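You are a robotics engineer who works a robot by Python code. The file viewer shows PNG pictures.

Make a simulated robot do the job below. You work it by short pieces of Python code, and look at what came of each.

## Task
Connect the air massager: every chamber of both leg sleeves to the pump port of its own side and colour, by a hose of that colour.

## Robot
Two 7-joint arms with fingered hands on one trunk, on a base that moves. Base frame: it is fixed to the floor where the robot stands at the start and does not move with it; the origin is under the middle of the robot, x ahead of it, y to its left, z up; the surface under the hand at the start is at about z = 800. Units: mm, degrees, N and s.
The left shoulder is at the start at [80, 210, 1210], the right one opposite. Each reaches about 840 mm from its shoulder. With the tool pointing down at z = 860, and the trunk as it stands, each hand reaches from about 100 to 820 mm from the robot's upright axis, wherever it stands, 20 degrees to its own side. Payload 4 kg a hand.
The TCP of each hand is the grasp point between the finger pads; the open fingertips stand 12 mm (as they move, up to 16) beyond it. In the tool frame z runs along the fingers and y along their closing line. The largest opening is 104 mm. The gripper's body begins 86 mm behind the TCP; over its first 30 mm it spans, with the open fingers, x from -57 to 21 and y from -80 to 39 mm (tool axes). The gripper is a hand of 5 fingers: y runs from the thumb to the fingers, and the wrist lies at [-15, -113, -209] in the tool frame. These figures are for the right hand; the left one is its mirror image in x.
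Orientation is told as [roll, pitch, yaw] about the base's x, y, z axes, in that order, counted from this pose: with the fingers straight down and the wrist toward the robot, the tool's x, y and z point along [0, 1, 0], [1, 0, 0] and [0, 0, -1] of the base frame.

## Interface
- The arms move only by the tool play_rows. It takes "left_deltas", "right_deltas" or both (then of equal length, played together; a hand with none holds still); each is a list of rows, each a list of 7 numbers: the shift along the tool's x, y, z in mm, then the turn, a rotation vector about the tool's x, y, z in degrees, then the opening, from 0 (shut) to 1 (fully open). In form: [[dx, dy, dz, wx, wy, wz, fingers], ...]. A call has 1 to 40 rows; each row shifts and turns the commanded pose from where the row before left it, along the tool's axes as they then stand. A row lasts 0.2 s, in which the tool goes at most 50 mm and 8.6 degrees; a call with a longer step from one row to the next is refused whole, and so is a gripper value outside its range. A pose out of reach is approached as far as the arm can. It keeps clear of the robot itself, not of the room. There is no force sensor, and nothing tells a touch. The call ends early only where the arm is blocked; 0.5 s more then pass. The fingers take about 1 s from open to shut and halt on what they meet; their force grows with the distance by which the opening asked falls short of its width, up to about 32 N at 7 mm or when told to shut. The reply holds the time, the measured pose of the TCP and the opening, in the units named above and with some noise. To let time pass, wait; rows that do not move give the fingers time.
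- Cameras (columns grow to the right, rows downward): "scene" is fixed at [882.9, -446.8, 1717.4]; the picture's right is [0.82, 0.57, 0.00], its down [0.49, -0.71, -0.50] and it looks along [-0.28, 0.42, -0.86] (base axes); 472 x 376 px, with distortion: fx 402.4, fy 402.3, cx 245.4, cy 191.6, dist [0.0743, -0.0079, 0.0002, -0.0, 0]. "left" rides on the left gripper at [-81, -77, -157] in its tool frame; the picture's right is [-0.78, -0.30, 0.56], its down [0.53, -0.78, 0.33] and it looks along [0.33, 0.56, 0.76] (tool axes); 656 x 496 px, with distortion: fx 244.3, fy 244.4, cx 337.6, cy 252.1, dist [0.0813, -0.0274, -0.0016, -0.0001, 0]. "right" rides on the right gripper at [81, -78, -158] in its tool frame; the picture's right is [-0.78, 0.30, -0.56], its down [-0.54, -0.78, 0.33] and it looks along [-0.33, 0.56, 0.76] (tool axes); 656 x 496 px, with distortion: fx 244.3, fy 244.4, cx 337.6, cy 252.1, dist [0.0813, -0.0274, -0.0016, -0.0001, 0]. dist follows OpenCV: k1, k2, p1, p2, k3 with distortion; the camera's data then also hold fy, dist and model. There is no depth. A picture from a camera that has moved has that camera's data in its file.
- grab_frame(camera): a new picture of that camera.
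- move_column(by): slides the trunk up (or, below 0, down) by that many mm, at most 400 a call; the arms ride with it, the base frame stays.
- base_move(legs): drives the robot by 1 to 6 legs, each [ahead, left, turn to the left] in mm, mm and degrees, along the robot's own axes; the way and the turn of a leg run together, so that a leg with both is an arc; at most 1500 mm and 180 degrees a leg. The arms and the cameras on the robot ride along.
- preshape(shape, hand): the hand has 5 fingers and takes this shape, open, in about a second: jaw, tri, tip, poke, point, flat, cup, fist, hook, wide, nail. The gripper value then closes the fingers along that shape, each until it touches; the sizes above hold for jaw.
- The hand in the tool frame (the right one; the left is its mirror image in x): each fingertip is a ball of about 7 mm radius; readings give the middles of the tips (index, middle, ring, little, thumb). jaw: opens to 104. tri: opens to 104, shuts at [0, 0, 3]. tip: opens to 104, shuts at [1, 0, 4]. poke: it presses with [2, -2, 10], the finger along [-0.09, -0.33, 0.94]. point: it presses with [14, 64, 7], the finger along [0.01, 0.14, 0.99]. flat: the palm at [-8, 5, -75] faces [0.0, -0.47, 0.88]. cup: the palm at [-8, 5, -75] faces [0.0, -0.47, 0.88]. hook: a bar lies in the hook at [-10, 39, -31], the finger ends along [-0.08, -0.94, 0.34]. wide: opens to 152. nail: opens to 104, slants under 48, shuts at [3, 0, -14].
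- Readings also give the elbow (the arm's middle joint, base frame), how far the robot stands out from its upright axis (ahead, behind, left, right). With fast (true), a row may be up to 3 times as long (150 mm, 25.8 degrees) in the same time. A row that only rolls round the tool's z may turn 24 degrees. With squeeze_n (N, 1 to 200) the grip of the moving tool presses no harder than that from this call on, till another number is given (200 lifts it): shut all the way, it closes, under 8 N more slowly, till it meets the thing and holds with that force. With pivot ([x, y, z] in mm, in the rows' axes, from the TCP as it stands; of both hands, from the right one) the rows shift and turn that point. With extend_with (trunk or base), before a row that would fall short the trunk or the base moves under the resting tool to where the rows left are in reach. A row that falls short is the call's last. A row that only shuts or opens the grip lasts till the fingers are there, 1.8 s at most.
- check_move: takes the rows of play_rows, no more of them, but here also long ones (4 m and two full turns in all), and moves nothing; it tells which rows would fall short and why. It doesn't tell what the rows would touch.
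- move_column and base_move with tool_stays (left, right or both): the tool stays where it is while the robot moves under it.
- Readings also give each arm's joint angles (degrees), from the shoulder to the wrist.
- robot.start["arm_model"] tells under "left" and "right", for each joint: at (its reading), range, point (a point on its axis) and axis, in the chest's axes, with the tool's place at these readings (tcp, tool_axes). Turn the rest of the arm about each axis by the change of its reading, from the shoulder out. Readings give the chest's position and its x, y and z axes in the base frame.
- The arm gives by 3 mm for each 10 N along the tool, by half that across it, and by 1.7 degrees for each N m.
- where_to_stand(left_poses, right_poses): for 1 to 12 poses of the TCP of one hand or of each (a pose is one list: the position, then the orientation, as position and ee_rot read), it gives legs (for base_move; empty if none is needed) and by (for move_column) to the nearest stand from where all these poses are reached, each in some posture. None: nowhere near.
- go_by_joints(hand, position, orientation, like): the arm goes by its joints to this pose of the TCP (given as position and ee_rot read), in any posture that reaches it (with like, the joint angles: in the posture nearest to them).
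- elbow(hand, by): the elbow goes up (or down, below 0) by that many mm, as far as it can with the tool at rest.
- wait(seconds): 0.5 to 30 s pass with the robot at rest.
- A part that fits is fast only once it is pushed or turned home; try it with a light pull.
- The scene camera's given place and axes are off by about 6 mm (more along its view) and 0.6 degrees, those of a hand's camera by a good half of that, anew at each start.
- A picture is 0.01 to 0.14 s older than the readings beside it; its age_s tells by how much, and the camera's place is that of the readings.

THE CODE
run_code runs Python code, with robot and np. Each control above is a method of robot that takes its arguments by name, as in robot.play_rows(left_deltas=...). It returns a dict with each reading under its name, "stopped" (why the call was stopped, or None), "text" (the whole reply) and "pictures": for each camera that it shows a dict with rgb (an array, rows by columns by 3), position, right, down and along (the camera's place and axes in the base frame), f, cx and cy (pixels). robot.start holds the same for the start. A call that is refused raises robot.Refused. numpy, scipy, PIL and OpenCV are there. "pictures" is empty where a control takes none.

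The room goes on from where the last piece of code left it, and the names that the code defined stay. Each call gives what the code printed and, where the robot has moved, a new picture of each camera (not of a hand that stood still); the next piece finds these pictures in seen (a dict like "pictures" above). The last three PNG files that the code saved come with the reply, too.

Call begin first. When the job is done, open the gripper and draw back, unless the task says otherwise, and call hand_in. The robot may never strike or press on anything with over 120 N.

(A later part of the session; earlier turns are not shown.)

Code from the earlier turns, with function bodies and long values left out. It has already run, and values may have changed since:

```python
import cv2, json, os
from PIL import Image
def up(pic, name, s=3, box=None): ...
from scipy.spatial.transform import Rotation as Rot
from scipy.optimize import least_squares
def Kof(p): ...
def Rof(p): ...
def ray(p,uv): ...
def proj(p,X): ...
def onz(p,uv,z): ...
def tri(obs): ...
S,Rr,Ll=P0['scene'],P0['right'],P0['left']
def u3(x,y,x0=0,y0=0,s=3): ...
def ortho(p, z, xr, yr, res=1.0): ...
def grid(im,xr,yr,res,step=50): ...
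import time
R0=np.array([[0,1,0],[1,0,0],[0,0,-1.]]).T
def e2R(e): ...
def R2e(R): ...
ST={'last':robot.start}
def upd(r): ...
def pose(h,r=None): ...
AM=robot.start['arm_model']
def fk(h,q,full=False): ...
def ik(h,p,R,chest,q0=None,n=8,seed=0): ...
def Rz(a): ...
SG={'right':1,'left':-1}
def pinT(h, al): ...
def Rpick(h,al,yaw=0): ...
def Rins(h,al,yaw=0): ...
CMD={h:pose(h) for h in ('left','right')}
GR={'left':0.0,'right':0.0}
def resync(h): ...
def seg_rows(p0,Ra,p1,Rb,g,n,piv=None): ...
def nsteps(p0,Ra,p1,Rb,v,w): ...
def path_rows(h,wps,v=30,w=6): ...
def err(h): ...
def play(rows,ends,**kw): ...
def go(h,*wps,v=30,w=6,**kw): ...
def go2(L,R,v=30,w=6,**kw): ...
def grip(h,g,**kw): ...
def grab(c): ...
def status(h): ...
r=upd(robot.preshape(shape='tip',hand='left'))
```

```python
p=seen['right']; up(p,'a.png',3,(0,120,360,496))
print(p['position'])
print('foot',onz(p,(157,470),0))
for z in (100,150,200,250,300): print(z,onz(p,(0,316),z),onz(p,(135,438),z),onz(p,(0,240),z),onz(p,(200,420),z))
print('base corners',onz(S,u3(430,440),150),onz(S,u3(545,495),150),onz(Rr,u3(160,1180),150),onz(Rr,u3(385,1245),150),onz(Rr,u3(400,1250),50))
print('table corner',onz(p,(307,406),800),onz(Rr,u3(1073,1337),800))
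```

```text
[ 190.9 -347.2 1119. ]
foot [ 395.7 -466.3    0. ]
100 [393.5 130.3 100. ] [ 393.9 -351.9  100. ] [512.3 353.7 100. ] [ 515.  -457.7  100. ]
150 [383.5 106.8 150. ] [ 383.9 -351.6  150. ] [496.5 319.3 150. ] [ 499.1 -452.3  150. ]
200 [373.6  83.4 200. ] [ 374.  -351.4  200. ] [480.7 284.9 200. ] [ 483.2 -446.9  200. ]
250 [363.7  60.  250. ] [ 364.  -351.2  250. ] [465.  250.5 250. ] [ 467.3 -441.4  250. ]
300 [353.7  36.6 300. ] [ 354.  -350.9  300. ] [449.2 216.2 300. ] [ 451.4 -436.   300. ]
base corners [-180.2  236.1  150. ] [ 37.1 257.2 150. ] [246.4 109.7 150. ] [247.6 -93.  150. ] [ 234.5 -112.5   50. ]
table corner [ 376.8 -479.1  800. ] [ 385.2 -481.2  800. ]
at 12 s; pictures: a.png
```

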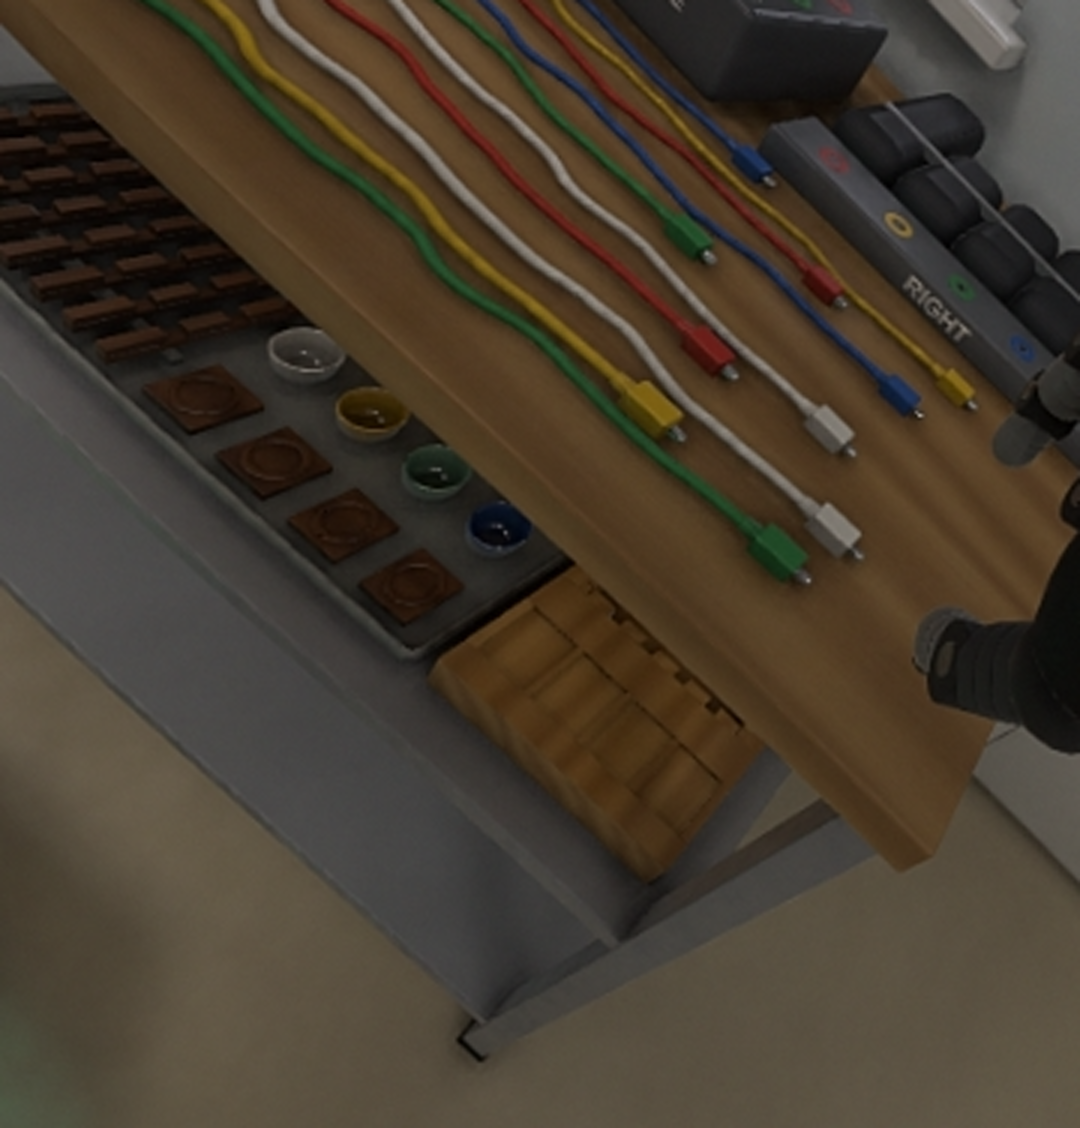

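```python
def chest(): return np.array(ST['last']['chest position'])
def gj(h,p,R,like=None):
    if like is None:
        like,e,mg,el=ik(h,np.array(p,float),R,chest(),n=6); print('ik',like,round(e,1),round(mg),el)
    r=upd(robot.go_by_joints(hand=h,position=[float(x) for x in p],orientation=[float(x) for x in R2e(R)],like=[float(x) for x in like]))
    CMD[h]=(np.array(p,float),R); status(h); return r
go('right',([450,-330,1080],e2R([0,-20,0])))
status('right')
q,e,mg,el=ik('right',np.array([560,-260,1050.]),e2R([10,-25,-20]),chest(),q0=[-10,30,10,90,-20,-70,10],n=1); print(q,e,mg,el)
gj('right',[560,-260,1050.],e2R([10,-25,-20]),q)
r=upd(robot.base_move(legs=[[105,42,0]])); print(r['text'])
resync('left');resync('right')
```

```text
right [ 450.  -330.6 1079.9] [  0.1 -20.2   0.1] w 41.0 q [ -27.9  108.    91.4  126.3  -47.3  -89.5 -103.4] el [ 323.6  -60.  1301.1] err [ 0.  -0.6 -0.1] [ 0.1 -0.2  0.1]
[-30.3  36.1  44.9 115.2 -13.5 -77.3  -7.9] 0.018494202481881838 31.75528045291213 [ 216.5 -115.7  958.4]
right [ 559.8 -259.1 1049.9] [  9.8 -24.9 -20. ] w 41.0 q [-50.3  68.7  81.5 115.6 -25.3 -65.3 -44. ] el [ 246.2   15.5 1097.4] err [-0.2  0.9 -0.1] [-0.1  0.2 -0.1]
time: 17.2
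left_position: [621.6, 304.3, 1118.6]
left_ee_rot: [0.1, -0.2, 0.0]
left_width: 40.8
left_shape: tip
left_fingertips: [[-0.3, 27.8, 3.0], [9.0, -4.7, -46.6], [24.5, -6.9, -55.3], [35.8, -7.3, -60.6], [0.2, -28.9, 2.4]]
left_joint angles: [35.4, 64.8, -29.2, 102.0, 37.7, -115.4, 18.4]
left_elbow: [394.4, 412.9, 1064.9]
right_position: [666.0, -217.9, 1049.9]
right_ee_rot: [9.8, -24.9, -20.0]
right_width: 41.0
right_shape: tip
right_fingertips: [[0.3, 27.6, 4.4], [-9.7, -4.2, -46.7], [-24.6, -7.2, -54.6], [-37.1, -7.4, -62.2], [-0.3, -28.5, 3.2]]
right_joint angles: [-50.3, 68.8, 81.4, 115.8, -25.4, -65.4, -44.0]
right_elbow: [349.1, 59.1, 1098.9]
trunk travel left (down, up): [-585.0, 255.0]
robot x, y, heading: [105.3, 41.8, -0.2]
stands out: [598.0, 270.0, 442.0, 328.0]
chest position: [109.7, 43.5, 1208.6]
chest axes: [[1.0, 0.0001, -0.0028], [-0.0001, 1.0, -0.001], [0.0028, 0.001, 1.0]]
at 17 s; pictures: scene, right, left
```

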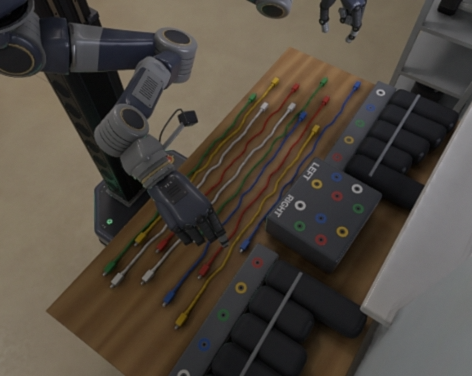

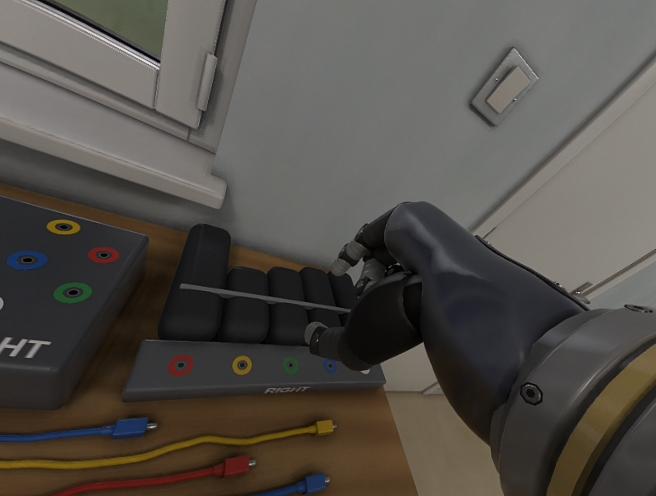

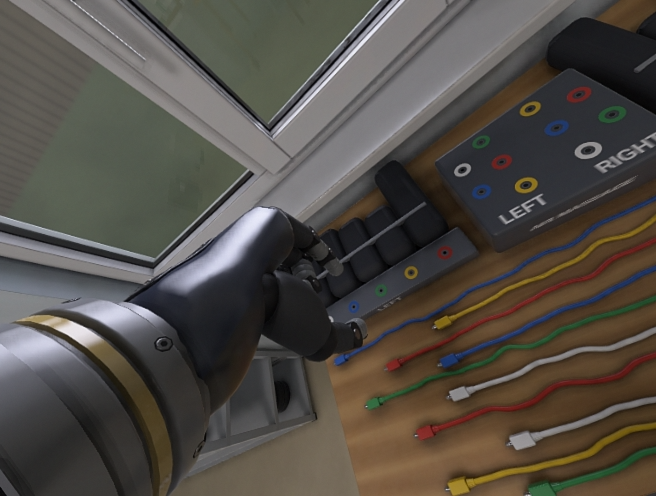

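```python
print('sill',tri([(S,u3(1085,925)),(Rr,u3(1022,440)),(seen['right'],(221,199))]))
CAL=[]
def shot(h):
    upd(robot.wait(seconds=0.5)); p=grab(h); CAL.append(p); return p
go('left',([560,380,1100],e2R([-20,-15,20])))
status('left')
shot('left')
for pos,yaw,al in [([680,-260,980],-45,45),([700,-400,930],-30,45),([700,-150,930],-45,45),([720,-20,990],-45,45),([740,90,980],-35,45),([700,0,1000],-10,40),([680,-200,960],-5,45)]:
    ok=go('right',(pos,Rins('right',al,yaw))); status('right'); shot('right')
    if not ok: break
Image.fromarray(np.vstack([np.hstack([c['rgb'] for c in CAL[1:4]]),np.hstack([c['rgb'] for c in CAL[4:7]])])).save('a.png')
```

```text
sill (array([ 958.7, -137.4,  917.2]), [6.9, 2.5, 5.0])
left [ 561.4  379.4 1101.6] [-20.  -14.9  20. ] w 40.8 q [  61.7   43.6  -26.5  122.9   44.5 -100.4   25.5] el [270.1 425.9 976.5] err [ 1.4 -0.6  1.6] [-0.   0.1  0. ]
right [ 676.8 -260.9  980.1] [ 44.8  -0.1 -45.1] w 41.0 q [-31.1  76.7 100.3 104.4 -18.4 -72.8 -27.1] el [ 424.9   -1.2 1147.8] err [-3.2 -0.9  0.1] [-0.2  0.1 -0.1]
right [ 698.6 -401.4  928.3] [ 45.    0.5 -30.2] w 41.0 q [  8.2  71.2  92.8  66.6 -17.7 -84.4 -38.9] el [ 471.4 -187.1 1114.2] err [-1.4 -1.4 -1.7] [ 0.3  0.4 -0.2]
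right [ 696.8 -152.4  932.4] [ 44.9   0.1 -45.2] w 41.0 q [-49.9  76.8 109.9 102.1 -13.5 -52.4 -24.9] el [ 359.8   71.4 1150.9] err [-3.2 -2.4  2.4] [ 0.   0.1 -0.2]
right [719.  -21.  991.7] [ 45.1   0.  -45.1] w 41.0 q [-64.3  94.8 111.6  97.2 -34.1 -28.8 -13.4] el [ 296.4  110.1 1240.8] err [-1.  -1.   1.7] [ 0.1 -0.1 -0.1]
right [740.2  90.7 977.8] [ 45.2   0.  -35.1] w 41.0 q [-65.1  95.  115.3  82.3 -41.3 -21.7  -9.7] el [ 294.8  108.9 1240.7] err [ 0.2  0.7 -2.2] [ 0.2 -0.1 -0.1]
right [ 699.8   -2.6 1000.6] [ 39.9   0.  -10.1] w 41.0 q [-51.8  93.7 104.7  94.  -37.7 -66.5 -36.8] el [ 352.9   79.8 1230.3] err [-0.2 -2.6  0.6] [-0.1  0.  -0.1]
right [ 677.9 -203.2  959.8] [45.1  0.1 -5.2] w 41.0 q [-15.1  82.7 105.6  83.3 -32.3 -95.  -54.6] el [ 467.   -74.5 1180.4] err [-2.1 -3.2 -0.2] [ 0.1  0.1 -0.2]
at 35 s; pictures: scene, right, left, a.png
```

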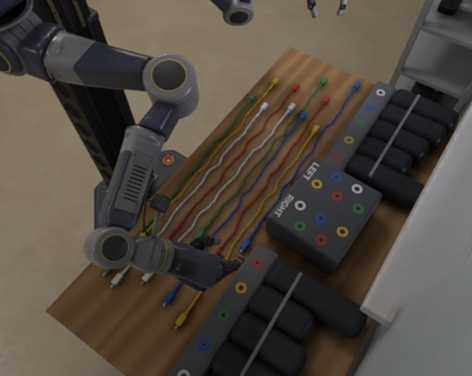

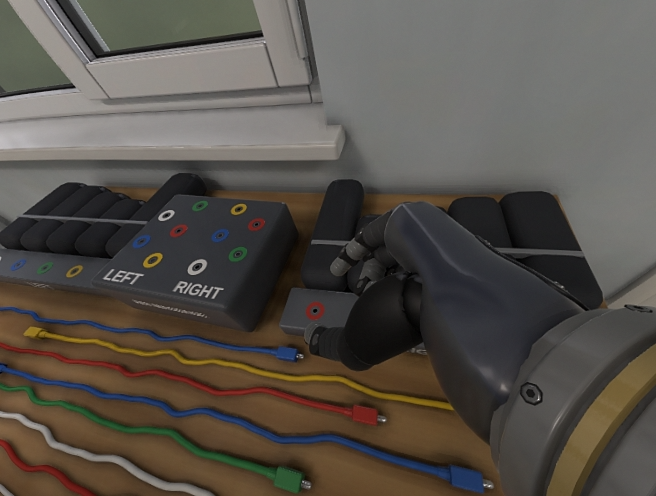

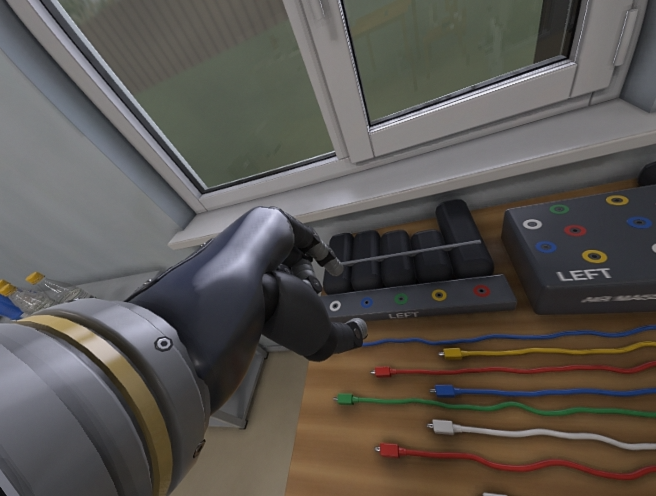

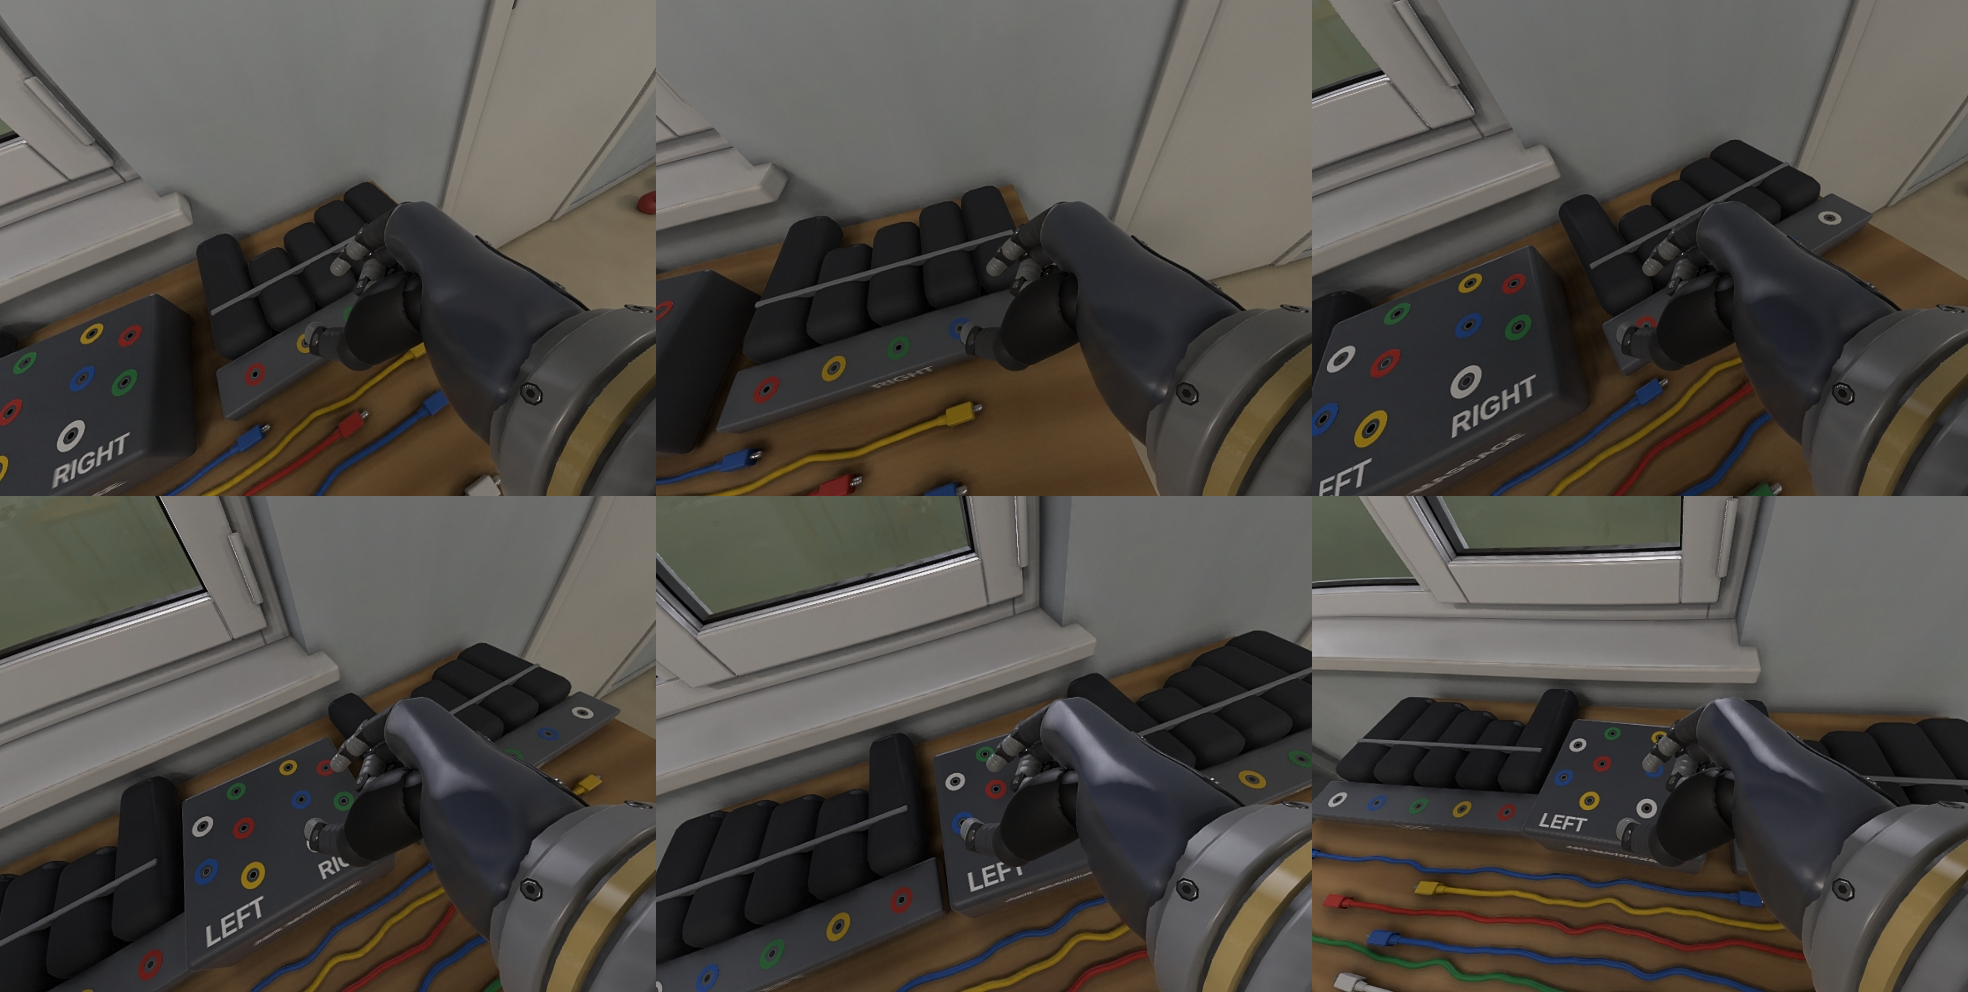

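```python
for pos,e in [([660,-150,960],[0,0,0]),([640,-200,930],[-40,0,0]),([620,-50,960],[-25,-10,20]),([600,-330,1000],[0,-15,20])]:
    ok=go('right',(pos,e2R(e))); status('right'); shot('right')
    if not ok: break
go('right',([580,-380,1050],e2R([20,-15,0])));status('right'); shot('right')
for pos,yaw,al in [([680,344,980],45,45),([700,484,930],30,45),([700,234,940],45,45),([720,104,990],45,45),([740,0,980],35,45),([700,84,1000],10,40),([680,284,960],5,45)]:
    ok=go('left',(pos,Rins('left',al,yaw))); status('left'); shot('left')
    if not ok: break
for pos,e in [([660,234,960],[0,0,0]),([640,284,930],[40,0,0]),([620,134,960],[25,-10,-20]),([600,414,1000],[0,-15,-20]),([580,464,1050],[-20,-15,0])]:
    ok=go('left',(pos,e2R(e))); status('left'); shot('left')
    if not ok: break
print(len(CAL))
Image.fromarray(np.vstack([np.hstack([c['rgb'] for c in CAL[8:11]]),np.hstack([c['rgb'] for c in CAL[-5:-2]])])).save('a.png')
```

```text
right [ 659.7 -149.7  961.5] [-0.1  0.1  0. ] w 41.0 q [-50.   77.7  87.6  98.8 -49.7 -70.  -52.2] el [ 355.9   69.6 1146.8] err [-0.3  0.3  1.5] [-0.1  0.1  0. ]
right [ 641. -199.  930.] [-40.   -0.1   0. ] w 41.0 q [-66.3  57.1  84.3  97.3 -72.1 -48.1 -36. ] el [ 268.6   67.3 1044.9] err [1. 1. 0.] [ 0.  -0.1  0. ]
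right [618.4 -51.2 961.4] [-24.9  -9.8  20.1] w 41.0 q [-84.2  59.6  85.9 110.3 -45.8 -53.4 -51.7] el [ 191.1   93.5 1056.5] err [-1.6 -1.2  1.4] [0.  0.2 0.1]
right [ 599.9 -330.5  999.1] [  0.1 -14.7  19.8] w 41.0 q [  -7.8   68.8   79.3  100.5  -16.4 -112.6  -90. ] el [ 458.9 -109.6 1096.7] err [-0.1 -0.5 -0.9] [-0.   0.3 -0.2]
right [ 581.2 -379.1 1049.5] [ 20.3 -14.9  -0.3] w 41.0 q [   4.9   85.4   86.1   94.4  -32.3 -115.7  -79.4] el [ 483.6 -173.3 1181.7] err [ 1.2  0.9 -0.5] [ 0.3  0.1 -0.2]
left [680.5 341.9 980.5] [-44.7  -0.2  44.9] w 40.8 q [ 46.5  25.  -30.3 104.6  21.9 -70.3  52. ] el [256.2 338.7 927.2] err [ 0.5 -2.1  0.5] [ 0.4  0.1 -0.1]
left [699.9 484.1 929. ] [-45.1  -0.2  30. ] w 40.8 q [ 56.6  41.1 -23.9  67.   57.4 -66.4   8.4] el [279.2 411.7 972.6] err [-0.1  0.1 -1. ] [ 0.  -0.2 -0. ]
left [699.2 235.3 941.6] [-45.   0.  45.] w 40.8 q [ 32.9  19.7 -36.3 102.4   4.  -62.8  68.7] el [250.6 310.8 920.5] err [-0.8  1.3  1.6] [0. 0. 0.]
left [723.8 103.3 993.8] [-44.9  -0.1  44.8] w 40.8 q [ 10.2  35.3 -39.3  96.5  -7.2 -76.5  92.6] el [342.3 292.7 958.6] err [ 3.8 -0.7  3.8] [ 0.1 -0.  -0.2]
left [743.1  -1.1 979.3] [-44.9  -0.1  35.2] w 40.8 q [ -0.8  42.8 -40.7  82.4  -4.  -69.   95.9] el [379.1 260.1 978.9] err [ 3.1 -1.1 -0.7] [ 0.1 -0.   0.2]
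left [702.   84.7 999.7] [-40.1  -0.3   9.8] w 40.8 q [ 23.1  41.4 -41.8  93.4  32.8 -69.8  52.8] el [352.9 337.1 974.5] err [ 2.   0.7 -0.3] [-0.  -0.3 -0.2]
left [680.6 283.6 961.8] [-44.7   0.    5.2] w 40.8 q [ 47.6  36.7 -32.1  83.8  61.2 -75.6  12.7] el [289.7 381.  958.9] err [ 0.6 -0.4  1.8] [0.3 0.  0.2]
left [661.7 232.5 959. ] [ 0.1  0.2 -0.1] w 40.8 q [ 36.5  46.5 -52.2  98.6  24.5 -90.1  26.3] el [344.8 389.  996.3] err [ 1.7 -1.5 -1. ] [ 0.1  0.2 -0.1]
left [640.9 283.3 928.2] [39.9  0.  -0.1] w 40.8 q [  34.8   49.8  -76.8   97.1   -3.4 -100.7   25.5] el [ 362.6  395.5 1010.6] err [ 0.9 -0.7 -1.8] [-0.1  0.  -0.1]
left [621.7 131.  960.5] [ 25.   -9.7 -19.9] w 40.8 q [ 26.3  46.6 -74.5 109.2   0.6 -92.3  29.2] el [ 365.1  365.8 1002.9] err [ 1.7 -3.   0.5] [0.1 0.3 0.1]
left [602.6 415.5 998.7] [ -0.3 -15.1 -19.9] w 40.8 q [ 80.4  47.5 -54.8  99.9  68.3 -74.9 -24.2] el [205.9 466.  998.1] err [ 2.6  1.5 -1.3] [-0.3  0.   0. ]
left [ 581.5  464.2 1049.1] [-20.2 -14.9   0.3] w 40.8 q [ 83.8  52.3 -46.   94.5  77.5 -80.2  -7.7] el [ 197.7  480.5 1013.2] err [ 1.5  0.2 -0.9] [-0.2  0.1  0.2]
25
at 77 s; pictures: scene, right, left, a.png
```

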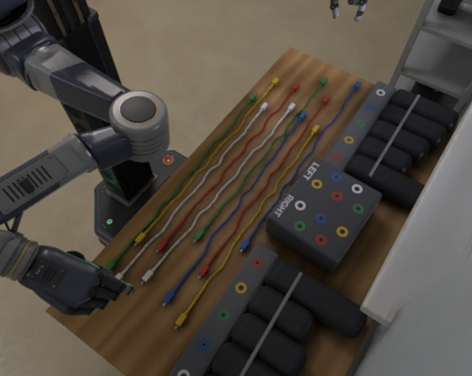

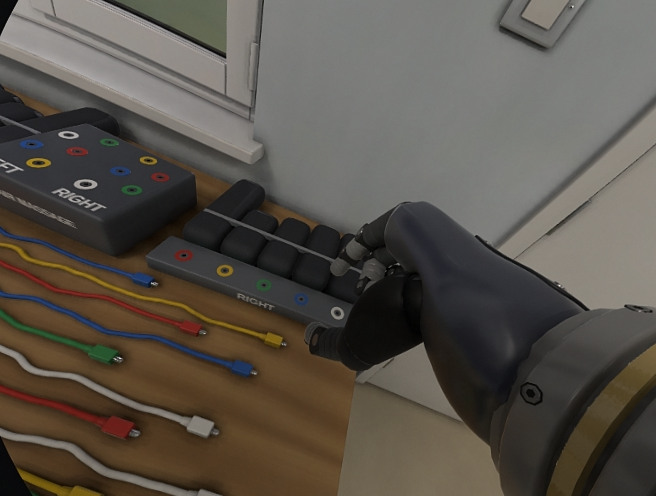

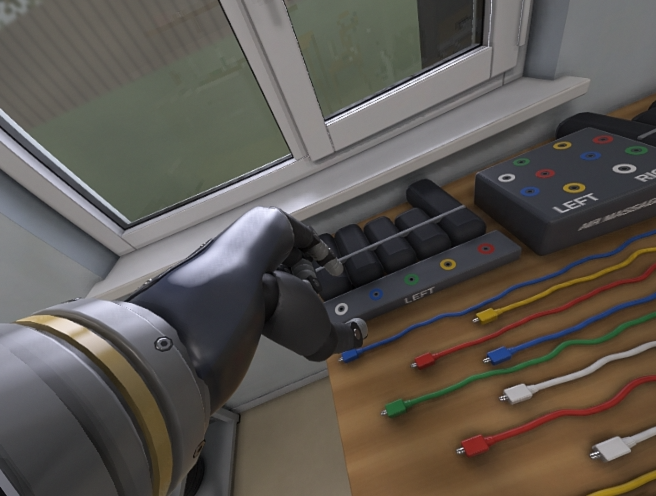

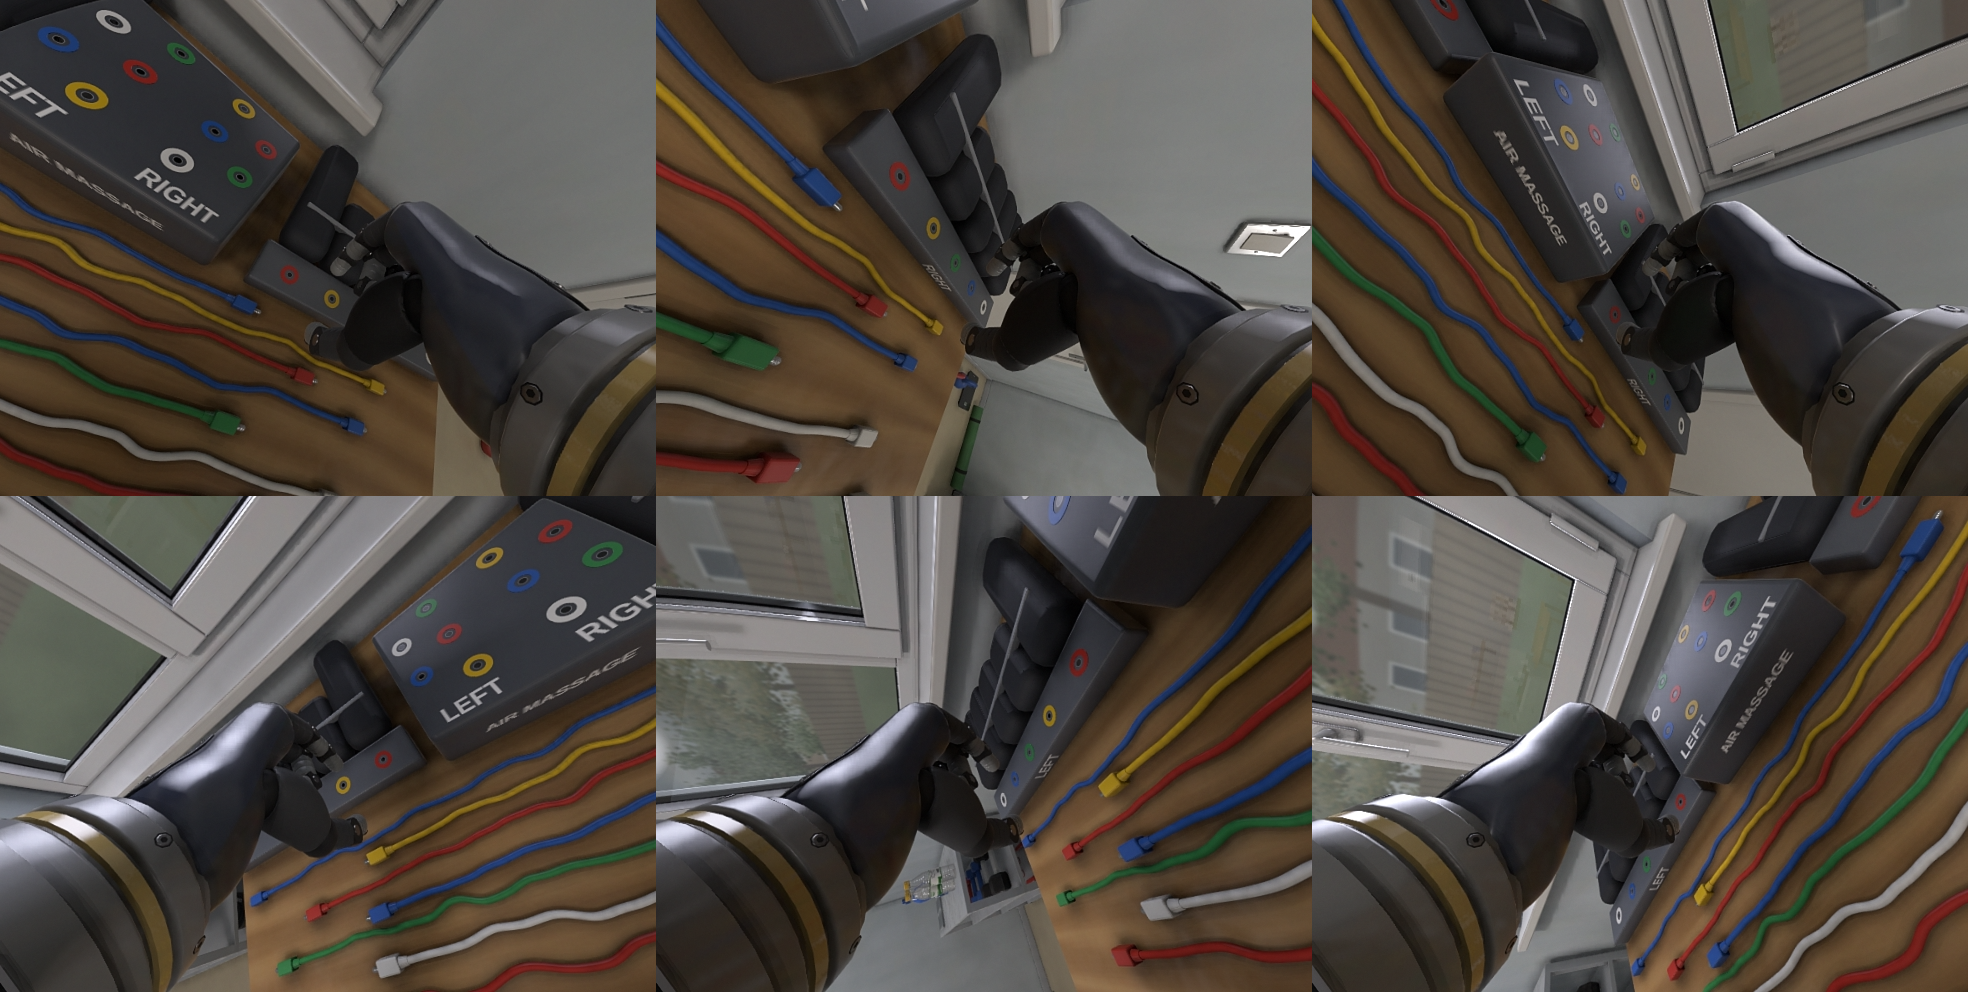

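```python
PORT={'PLw':[825,126,879],'PLg':[852,79,879],'PLr':[796,82,879],'PLb':[769,128,879],'PLy':[739,84,879],
'PRy':[850,5,879],'PRr':[821,-40,879],'PRb':[794,8,879],'PRg':[764,-37,879],'PRw':[737,10,879],
'SLr':[732,218,823],'SLy':[731,288,823],'SLg':[730,358,823],'SLb':[729,428,823],'SLw':[728,498,823],
'SRr':[720,-148,823],'SRy':[721,-218,823],'SRg':[723,-288,823],'SRb':[725,-358,823],'SRw':[727,-428,823]}
PORT={k:np.array(v,float) for k,v in PORT.items()}
def patch(p,c,half,res):
    a=np.arange(-half,half+1e-6,res); X,Y=np.meshgrid(c[0]-a,c[1]-a,indexing='ij')
    uv=proj(p,np.stack([X,Y,np.full_like(X,c[2])],-1)).astype(np.float32)
    H,W=p['rgb'].shape[:2]
    ok=(uv[...,0]>0)&(uv[...,0]<W-1)&(uv[...,1]>0)&(uv[...,1]<H-1)
    return cv2.remap(p['rgb'].astype(np.float32),uv[...,0],uv[...,1],cv2.INTER_LINEAR),X,Y,ok
CV={'r':(1,-.5,-.5),'g':(-.6,1,-.4),'b':(-.7,-.3,1),'y':(.55,.45,-1),'w':(.33,.33,.33)}
RI,RO=7.0,13.0
from scipy.special import erf
def find_ring(p,c,col,search=14):
    im,X,Y,ok=patch(p,c,search+17,0.5)
    if ok.mean()<0.5: return None
    s=(im@np.array(CV[col],np.float32)).astype(np.float32)
    a=np.arange(-16,16.01,.5); rr=np.hypot(*np.meshgrid(a,a)); T=cv2.GaussianBlur(((rr>RI)&(rr<RO)).astype(np.float32),(0,0),2)
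    m=cv2.matchTemplate(s,T,cv2.TM_CCOEFF_NORMED); i,j=np.unravel_index(m.argmax(),m.shape)
    if m.max()<0.75: return None
    c0=np.array([X[i+32,j+32],Y[i+32,j+32]])
    sel=np.hypot(X-c0[0],Y-c0[1]); sel=(sel<17)&(sel>4.5)
    if not ok[sel].all(): return None
    xs,ys,v=X[sel],Y[sel],s[sel]
    def f(t):
        r=np.hypot(xs-t[0],ys-t[1]); mm=.5*(erf((r-t[2])/t[4])-erf((r-t[3])/t[4]))
        return t[5]+t[6]*mm-v
    o=least_squares(f,[*c0,RI,RO,1.2,v.min(),np.ptp(v)])
    q=np.std(o.fun)/abs(o.x[6])
    return dict(uv=proj(p,[o.x[0],o.x[1],c[2]]),xy=o.x[:2],q=q,ri=o.x[2],ro=o.x[3],ncc=m.max())
SC=grab('scene')
def detect_all(pics):
    OBS=[]
    for i,p in enumerate(pics):
        for k,c in PORT.items():
            d=find_ring(p,c,k[2])
            if d and d['q']<0.13 and d['ncc']>0.85: OBS.append((i,k,d))
    return OBS
OBS=detect_all(CAL+[SC])
print(len(OBS), np.median([o[2]['ri'] for o in OBS]), np.median([o[2]['ro'] for o in OBS]))
from collections import Counter
print(Counter(o[1] for o in OBS)); print(Counter(o[0] for o in OBS))
for p in CAL[:3]+CAL[-2:]:
    P,R=pose(p['cam'],p['st']); print(p['cam'],R.T@(p['position']-P),np.round(R.T@Rof(p),4).tolist())
```

```text
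237 6.491109700399998 12.692317306099453
Counter({'PRy': 18, 'PLr': 17, 'PRb': 17, 'PRg': 17, 'PRw': 16, 'PLw': 15, 'PLg': 15, 'PLy': 15, 'PRr': 15, 'PLb': 13, 'SLr': 11, 'SRr': 11, 'SRy': 10, 'SRg': 9, 'SLy': 7, 'SLg': 7, 'SLw': 7, 'SLb': 6, 'SRb': 6, 'SRw': 5})
Counter({24: 15, 25: 15, 10: 13, 19: 13, 8: 12, 11: 12, 20: 12, 22: 12, 0: 11, 4: 11, 15: 11, 23: 11, 3: 10, 16: 9, 18: 9, 17: 8, 13: 7, 1: 6, 6: 6, 7: 6, 12: 6, 5: 5, 9: 5, 21: 5, 14: 4, 2: 3})
left [ -80.6  -76.1 -157.2] [[-0.7761, 0.5353, 0.3332], [-0.296, -0.7759, 0.5571], [0.5568, 0.3338, 0.7606]]
right [  80.5  -78.5 -158.5] [[-0.7748, -0.5373, -0.3333], [0.2988, -0.7757, 0.5559], [-0.5572, 0.3311, 0.7615]]
right [  79.1  -79.4 -156.5] [[-0.7753, -0.535, -0.3356], [0.2959, -0.7772, 0.5554], [-0.558, 0.3313, 0.7609]]
left [ -80.1  -76.4 -156.6] [[-0.7767, 0.5333, 0.3352], [-0.2947, -0.778, 0.5549], [0.5567, 0.3322, 0.7614]]
left [ -79.5  -76.7 -158.3] [[-0.7754, 0.5371, 0.332], [-0.2987, -0.7753, 0.5565], [0.5563, 0.3323, 0.7616]]
at 77 s; pictures: none, as the robot has not moved
```

```python
np.set_printoptions(precision=2, suppress=True, linewidth=160)
KEYS=list(PORT)
def with_pose(p,pos,R):
    q=dict(p); q['position']=pos; q['right'],q['down'],q['along']=R[:,0],R[:,1],R[:,2]; return q
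NOM={}
for h in ('left','right'):
    ts=[];Rs=[]
    for p in CAL:
        if p['cam']==h:
            P,R=pose(h,p['st']); ts.append(R.T@(p['position']-P)); Rs.append(R.T@Rof(p))
    NOM[h]=(np.mean(ts,0),Rot.from_matrix(Rs).mean().as_matrix()); print(h,NOM[h][0],np.std(ts,0))
def basis(p,mode):
    if mode=='cam' or p['cam']=='scene': return np.array(p['position'],float),Rof(p)
    P,R=pose(p['cam'],p['st']); return P+R@NOM[p['cam']][0],R@NOM[p['cam']][1]
def corr(pos,R,x): return pos+R@x[:3],R@Rot.from_rotvec(np.radians(x[3:])).as_matrix()
def BA(pics,OBS,mode,sp=0.6,sr=0.12):
    ci={'left':0,'right':1,'scene':2}; n=len(pics)
    B=[basis(p,mode) for p in pics]
    by={i:[(KEYS.index(k),d['uv']) for j,k,d in OBS if j==i] for i in range(n)}
    def f(x,ret=False):
        C=x[:18].reshape(3,6); Pt=x[18:78].reshape(20,3); E=x[78:].reshape(n,6); res=[]
        for i,p in enumerate(pics):
            if not by[i]: continue
            pos,R=corr(*B[i],C[ci[p['cam']]]); pos,R=corr(pos,R,E[i])
            res.append((proj(with_pose(p,pos,R),Pt[[a for a,b in by[i]]])-np.array([b for a,b in by[i]])).ravel()/0.2)
        res=np.concatenate(res)
        if ret: return res*0.2
        return np.r_[res,(E/np.array([sp]*3+[sr]*3)).ravel(),(C/np.array([[5]*3+[.6]*3]*2+[[10]*3+[1]*3])).ravel()]
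    x0=np.r_[np.zeros(18),np.array([PORT[k] for k in KEYS]).ravel(),np.zeros(6*n)]
    o=least_squares(f,x0,loss='soft_l1',f_scale=2,max_nfev=30)
    x=o.x; print(mode,'cost',o.cost,'px rms',np.std(f(x,True)),'pose dev',x[78:].reshape(n,6).std(0))
    print(x[:18].reshape(3,6))
    return x[:18].reshape(3,6),x[18:78].reshape(20,3),x[78:].reshape(n,6)
t0=time.time()
Ca,Pa,Ea=BA(CAL+[SC],OBS,'cam'); Cb,Pb,Eb=BA(CAL+[SC],OBS,'tcp')
for k,a,b in zip(KEYS,Pa,Pb): print(k,a,b)
print(time.time()-t0)
```

```text
left [ -80.77  -76.11 -157.16] [0.71 0.71 0.89]
right [  81.11  -79.41 -157.65] [1.2  0.96 0.85]
cam cost 88.65055877461424 px rms 0.06086798126731304 pose dev [0.78 0.45 0.8  0.09 0.12 0.05]
[[-1.24  2.34 -6.4  -0.16  0.18  0.32]
 [ 3.34  1.32  7.5  -0.2   0.11 -0.19]
 [ 1.55 -0.87  5.08  0.38  0.42  0.26]]
tcp cost 115.93708459900661 px rms 0.06437003779329414 pose dev [0.8  0.59 0.95 0.1  0.19 0.06]
[[-1.02  2.32 -6.18 -0.29  0.17  0.21]
 [ 3.46  0.85  7.42 -0.23  0.14 -0.37]
 [ 1.38 -0.72  4.15  0.34  0.4   0.13]]
PLw [825.93 124.85 880.49] [825.63 124.96 879.92]
PLg [851.88  77.57 880.29] [851.69  77.75 879.72]
PLr [795.77  80.09 880.41] [795.57  80.14 879.96]
PLb [769.82 127.41 880.58] [769.5  127.37 880.15]
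PLy [739.66  82.66 880.59] [739.46  82.58 880.27]
PRy [848.48   3.44 880.19] [848.48   3.64 879.71]
PRr [818.27 -41.33 880.26] [818.39 -41.18 879.88]
PRb [792.37   6.02 880.38] [792.36   6.1  880.01]
PRg [762.17 -38.76 880.42] [762.27 -38.73 880.17]
PRw [736.29   8.6  880.6 ] [736.27   8.55 880.34]
SLr [734.71 222.84 825.82] [733.96 222.7  825.51]
SLy [733.82 292.94 825.89] [732.98 292.58 825.47]
SLg [732.99 362.98 825.88] [732.04 362.45 825.37]
SLb [732.26 432.94 825.87] [731.3  432.29 825.13]
SLw [731.42 502.98 825.94] [730.31 502.2  825.16]
SRr [ 720.12 -147.74  825.37] [ 720.36 -147.94  825.25]
SRy [ 721.85 -217.8   825.28] [ 722.32 -218.05  825.2 ]
SRg [ 723.61 -287.91  825.29] [ 724.34 -288.22  825.13]
SRb [ 725.5  -358.14  824.99] [ 726.44 -358.52  824.85]
SRw [ 727.32 -428.43  824.81] [ 728.5  -428.89  824.66]
74.41239476203918
at 77 s; pictures: none, as the robot has not moved
```

```python
PORT={k:Pa[i].copy() for i,k in enumerate(KEYS)}
RI,RO=6.5,12.7
CC={'left':Ca[0],'right':Ca[1],'scene':Ca[2]}
def calib(p):
    if p.get('cal'): return p
    q=with_pose(p,*corr(np.array(p['position'],float),Rof(p),CC[p['cam']])); q['cal']=True; return q
CALR=[]
for i,p in enumerate(CAL+[SC]):
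    q=calib(p); CALR.append(with_pose(q,*corr(q['position'],Rof(q),Ea[i])))
CC['scene_pose']=(CALR[-1]['position'],Rof(CALR[-1]))
HE={h:corr(NOM[h][0],NOM[h][1],CC[h]) for h in ('left','right')}   # camera in tool frame
print(HE)
def crop(p,X,half=40,s=6,draw=None):
    u=proj(p,X); x0=int(round(u[0]))-half; y0=int(round(u[1]))-half
    M=np.array([[s,0,(-x0+.5)*s-.5],[0,s,(-y0+.5)*s-.5]],float)
    im=cv2.warpAffine(p['rgb'],M,(2*half*s,2*half*s),flags=cv2.INTER_CUBIC)
    if draw is not None:
        for col,pl in draw:
            uv=proj(p,np.array(pl,float).reshape(-1,3))@M[:,:2].T+M[:,2]
            if len(uv)==1: cv2.drawMarker(im,tuple(int(round(a)) for a in uv[0]),col,cv2.MARKER_CROSS,9,1)
            else: cv2.polylines(im,[np.round(uv*16).astype(np.int32)],False,col,1,cv2.LINE_AA,4)
    return im,(x0,y0)
def bright(im,g=0.7): return (255*(im/255.)**g).astype(np.uint8)
def tile(ims,n,name):
    ims=list(ims)
    while len(ims)%n: ims.append(np.zeros_like(ims[0]))
    Image.fromarray(np.vstack([np.hstack(ims[i:i+n]) for i in range(0,len(ims),n)])).save(name)
X=np.array([668,-128,807.]); ims=[]
for i in (1,2,3,7,8,9,10,22):
    im,o=crop(CALR[i],X,30,8); print(i,o,CALR[i]['position']); ims.append(bright(im))
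tile(ims,4,'a.png')
```

```text
{'left': (array([ -80.7 ,  -81.12, -161.95]), array([[-0.77,  0.54,  0.33],
       [-0.3 , -0.78,  0.55],
       [ 0.56,  0.33,  0.76]])), 'right': (array([  75.3 ,  -75.28, -153.36]), array([[-0.77, -0.54, -0.34],
       [ 0.3 , -0.78,  0.55],
       [-0.56,  0.33,  0.76]]))}
1 (226, 402) [ 585.66 -248.28 1141.6 ]
2 (57, 426) [ 606.8  -412.47 1089.36]
3 (312, 355) [ 604.79 -138.51 1093.59]
7 (262, 323) [ 599.46 -251.04 1121.53]
8 (221, 276) [ 584.27  -73.47 1114.74]
9 (146, 165) [563.77 -40.6  998.39]
10 (238, 302) [ 485.38   44.32 1052.82]
22 (582, 1) [ 479.82   29.68 1056.84]
at 77 s; pictures: a.png
```

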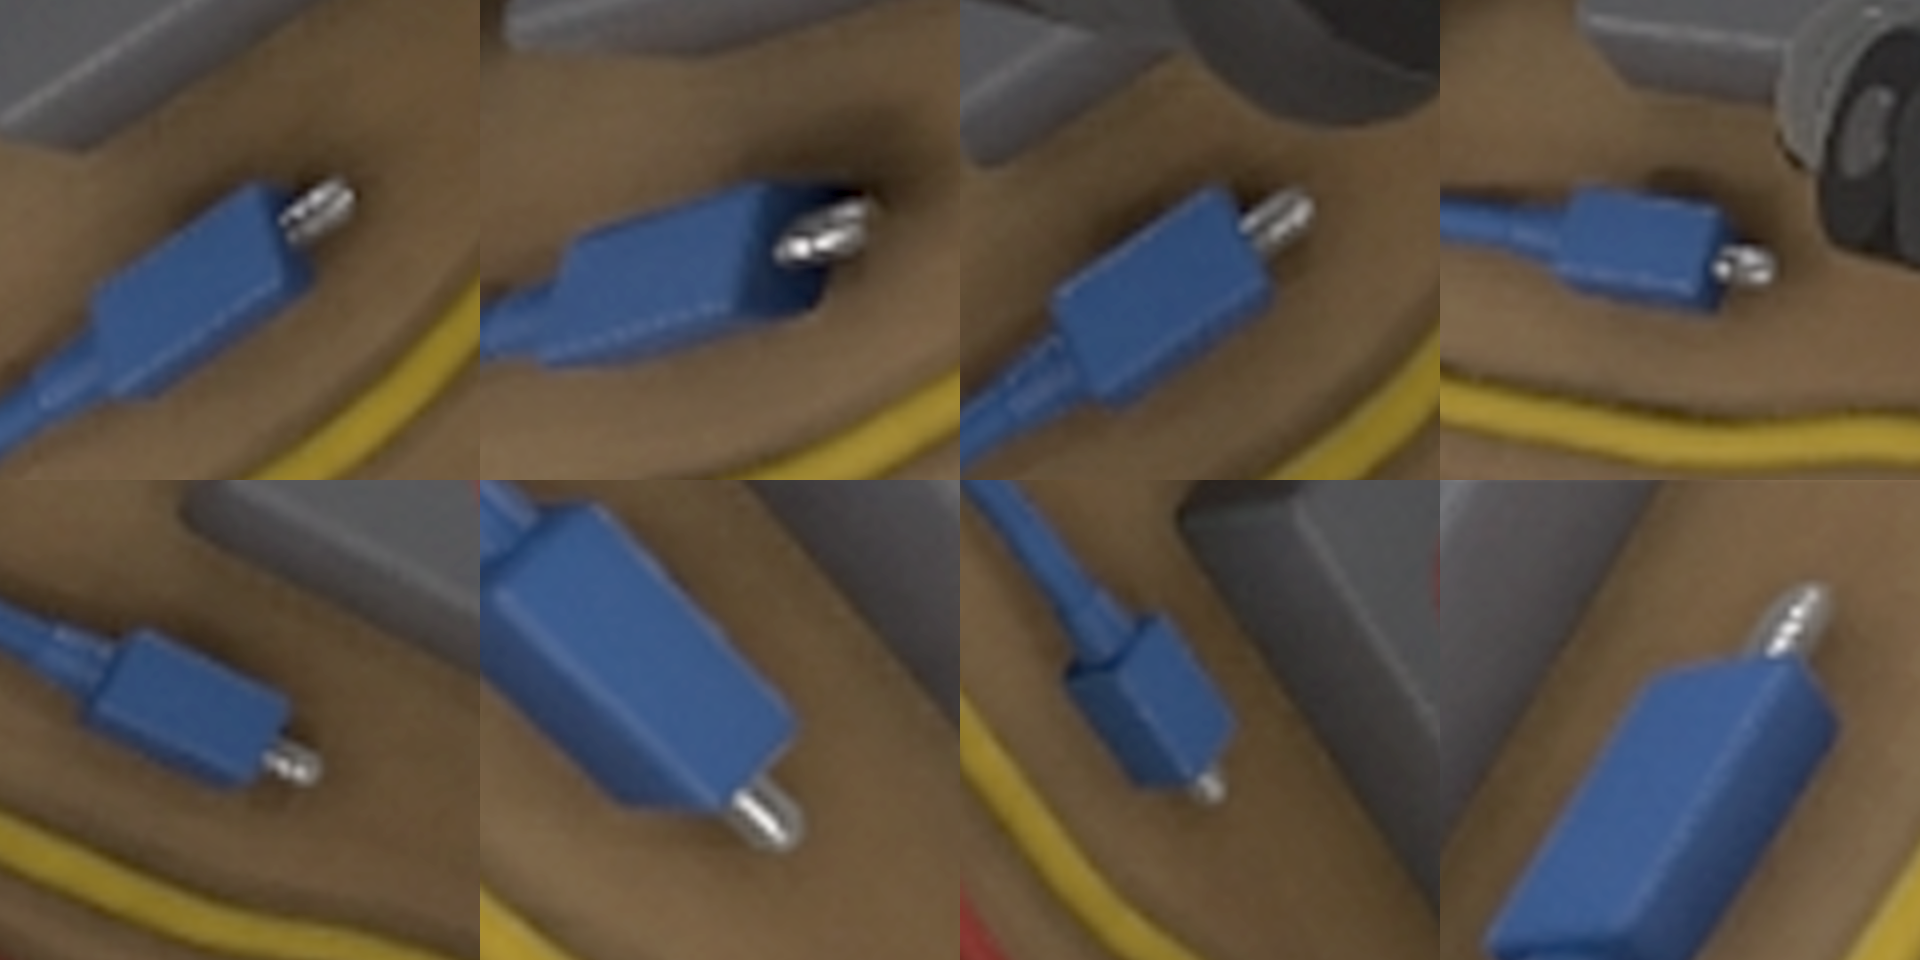

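```python
DIM=dict(L=26.,W=14.,H=12.,rb=4.2,Lb=12.,rp=3.0,Lp=11.)
def boxpts(d=None):
    d=d or DIM
    return np.array([[a*d['L']/2,b*d['W']/2,c*d['H']/2] for a in(-1,1) for b in(-1,1) for c in(-1,1)])
TH=np.linspace(0,2*np.pi,17)[:-1]
def cyl(x0,x1,r0,r1=None):
    r1=r0 if r1 is None else r1
    return np.r_[np.c_[np.full(16,x0),r0*np.cos(TH),r0*np.sin(TH)],np.c_[np.full(16,x1),r1*np.cos(TH),r1*np.sin(TH)]]
def pinpts(d=None):
    d=d or DIM; e=d['L']/2+d['Lp']; r=d['rp']
    return np.r_[cyl(d['L']/2,e-r,r),cyl(e-r*.5,e-r*.13,r*.866,r*.5),[[e,0,0]]]
def bootpts(d=None):
    d=d or DIM; return cyl(-d['L']/2-d['Lb'],-d['L']/2,d['rb'])
def hull(uv):
    idx=cv2.convexHull(uv.astype(np.float32),returnPoints=False).ravel(); return uv[idx]
def sdf(poly,px):
    e=np.roll(poly,-1,0)-poly; n=np.c_[e[:,1],-e[:,0]]; l=np.linalg.norm(n,axis=1); k=l>1e-6; n=n[k]/l[k,None]; po=poly[k]
    if ((poly.mean(0)-po)*n).sum(1).mean()>0: n=-n
    return (px@n.T-(po*n).sum(1)).max(1)
def wire(c,R,d=None):
    d=d or DIM; B=boxpts(d)@R.T+c; out=[]
    for i in range(8):
        for j in range(i+1,8):
            if bin(i^j).count('1')==1: out.append(((255,0,255),[B[i],B[j]]))
    a=R[:,0]
    out.append(((0,255,255),[c+a*d['L']/2,c+a*(d['L']/2+d['Lp'])]))
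    out.append(((0,255,255),[c-a*d['L']/2,c-a*(d['L']/2+d['Lb'])]))
    return out
def Rplug(yaw): return Rz(yaw)
def fg_blue(im):
    im=im.astype(float); return np.clip(((im[...,2]-im[...,0])/(im.sum(-1)+20)+0.13)/0.42,0,1)
views=[CALR[i] for i in (1,2,3,7,8,9,10,22)]
c0=np.array([668,-128,807.]); data=[]
for p in views:
    u=proj(p,c0).round().astype(int); g=np.mgrid[max(0,u[1]-40):min(496,u[1]+40),max(0,u[0]-40):min(656,u[0]+40)].reshape(2,-1).T
    data.append((p,g[:,::-1].astype(float),fg_blue(p['rgb'])[g[:,0],g[:,1]]))
def model(p,px,c,R,d):
    s=np.minimum(sdf(hull(proj(p,boxpts(d)@R.T+c)),px),sdf(hull(proj(p,bootpts(d)@R.T+c)),px))
    return s
x=np.r_[c0,-90,0,0,26,14,12,4.2]
for it,band in enumerate((8,4,3)):
    def unp(x): return x[:3],Rz(x[3])@Rot.from_rotvec(np.radians([x[4],x[5],0])).as_matrix(),dict(DIM,L=x[6],W=x[7],H=x[8],rb=x[9],Lb=20)
    c,R,d=unp(x); sel=[]
    for p,px,v in data:
        s=np.minimum(sdf(hull(proj(p,boxpts(d)@R.T+c)),px),sdf(hull(proj(p,bootpts(dict(d,Lb=5))@R.T+c)),px))
        sp=sdf(hull(proj(p,pinpts(d)@R.T+c)),px)
        sel.append((abs(s)<band)&(sp>1.5))
    def f(x):
        c,R,d=unp(x); return np.concatenate([.5-.5*erf(model(p,px[k],c,R,d)/1.2)-v[k] for (p,px,v),k in zip(data,sel)])
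    o=least_squares(f,x,diff_step=None,x_scale=1,loss='soft_l1',f_scale=.3); x=o.x; print(x,np.std(o.fun))
c,R,d=unp(x); d['Lb']=12
tile([crop(dict(p,rgb=bright(p['rgb'])),c,30,8,wire(c,R,d))[0] for p in views],4,'a.png')
tip=tri([(CALR[1],u3(350,187,226,402,8)),(CALR[3],u3(1308-960,198,312,355,8)),(CALR[9],u3(793-480,845-480,146,165,8)),(CALR[22],u3(1820-1440,583-480,582,1,8)),(CALR[8],u3(320,772-480,221,276,8))]); print(tip,R.T@(tip[0]-c))
```

```text
[ 666.69 -120.23  802.12  -88.18   -1.23    1.42   24.78   12.54   12.54    4.03] 0.07335134892950261
[ 666.68 -120.18  802.09  -88.7    -1.52   -0.62   24.58   12.46   12.72    4.11] 0.07401111191736591
[ 666.68 -120.18  802.09  -88.67   -1.62   -0.54   24.58   12.44   12.72    4.18] 0.08161676690478825
(array([ 666.97, -142.69,  802.56]), [0.2, 0.5, 0.4, 1.4, 0.4]) [22.51 -0.25  0.24]
at 77 s; pictures: a.png
```

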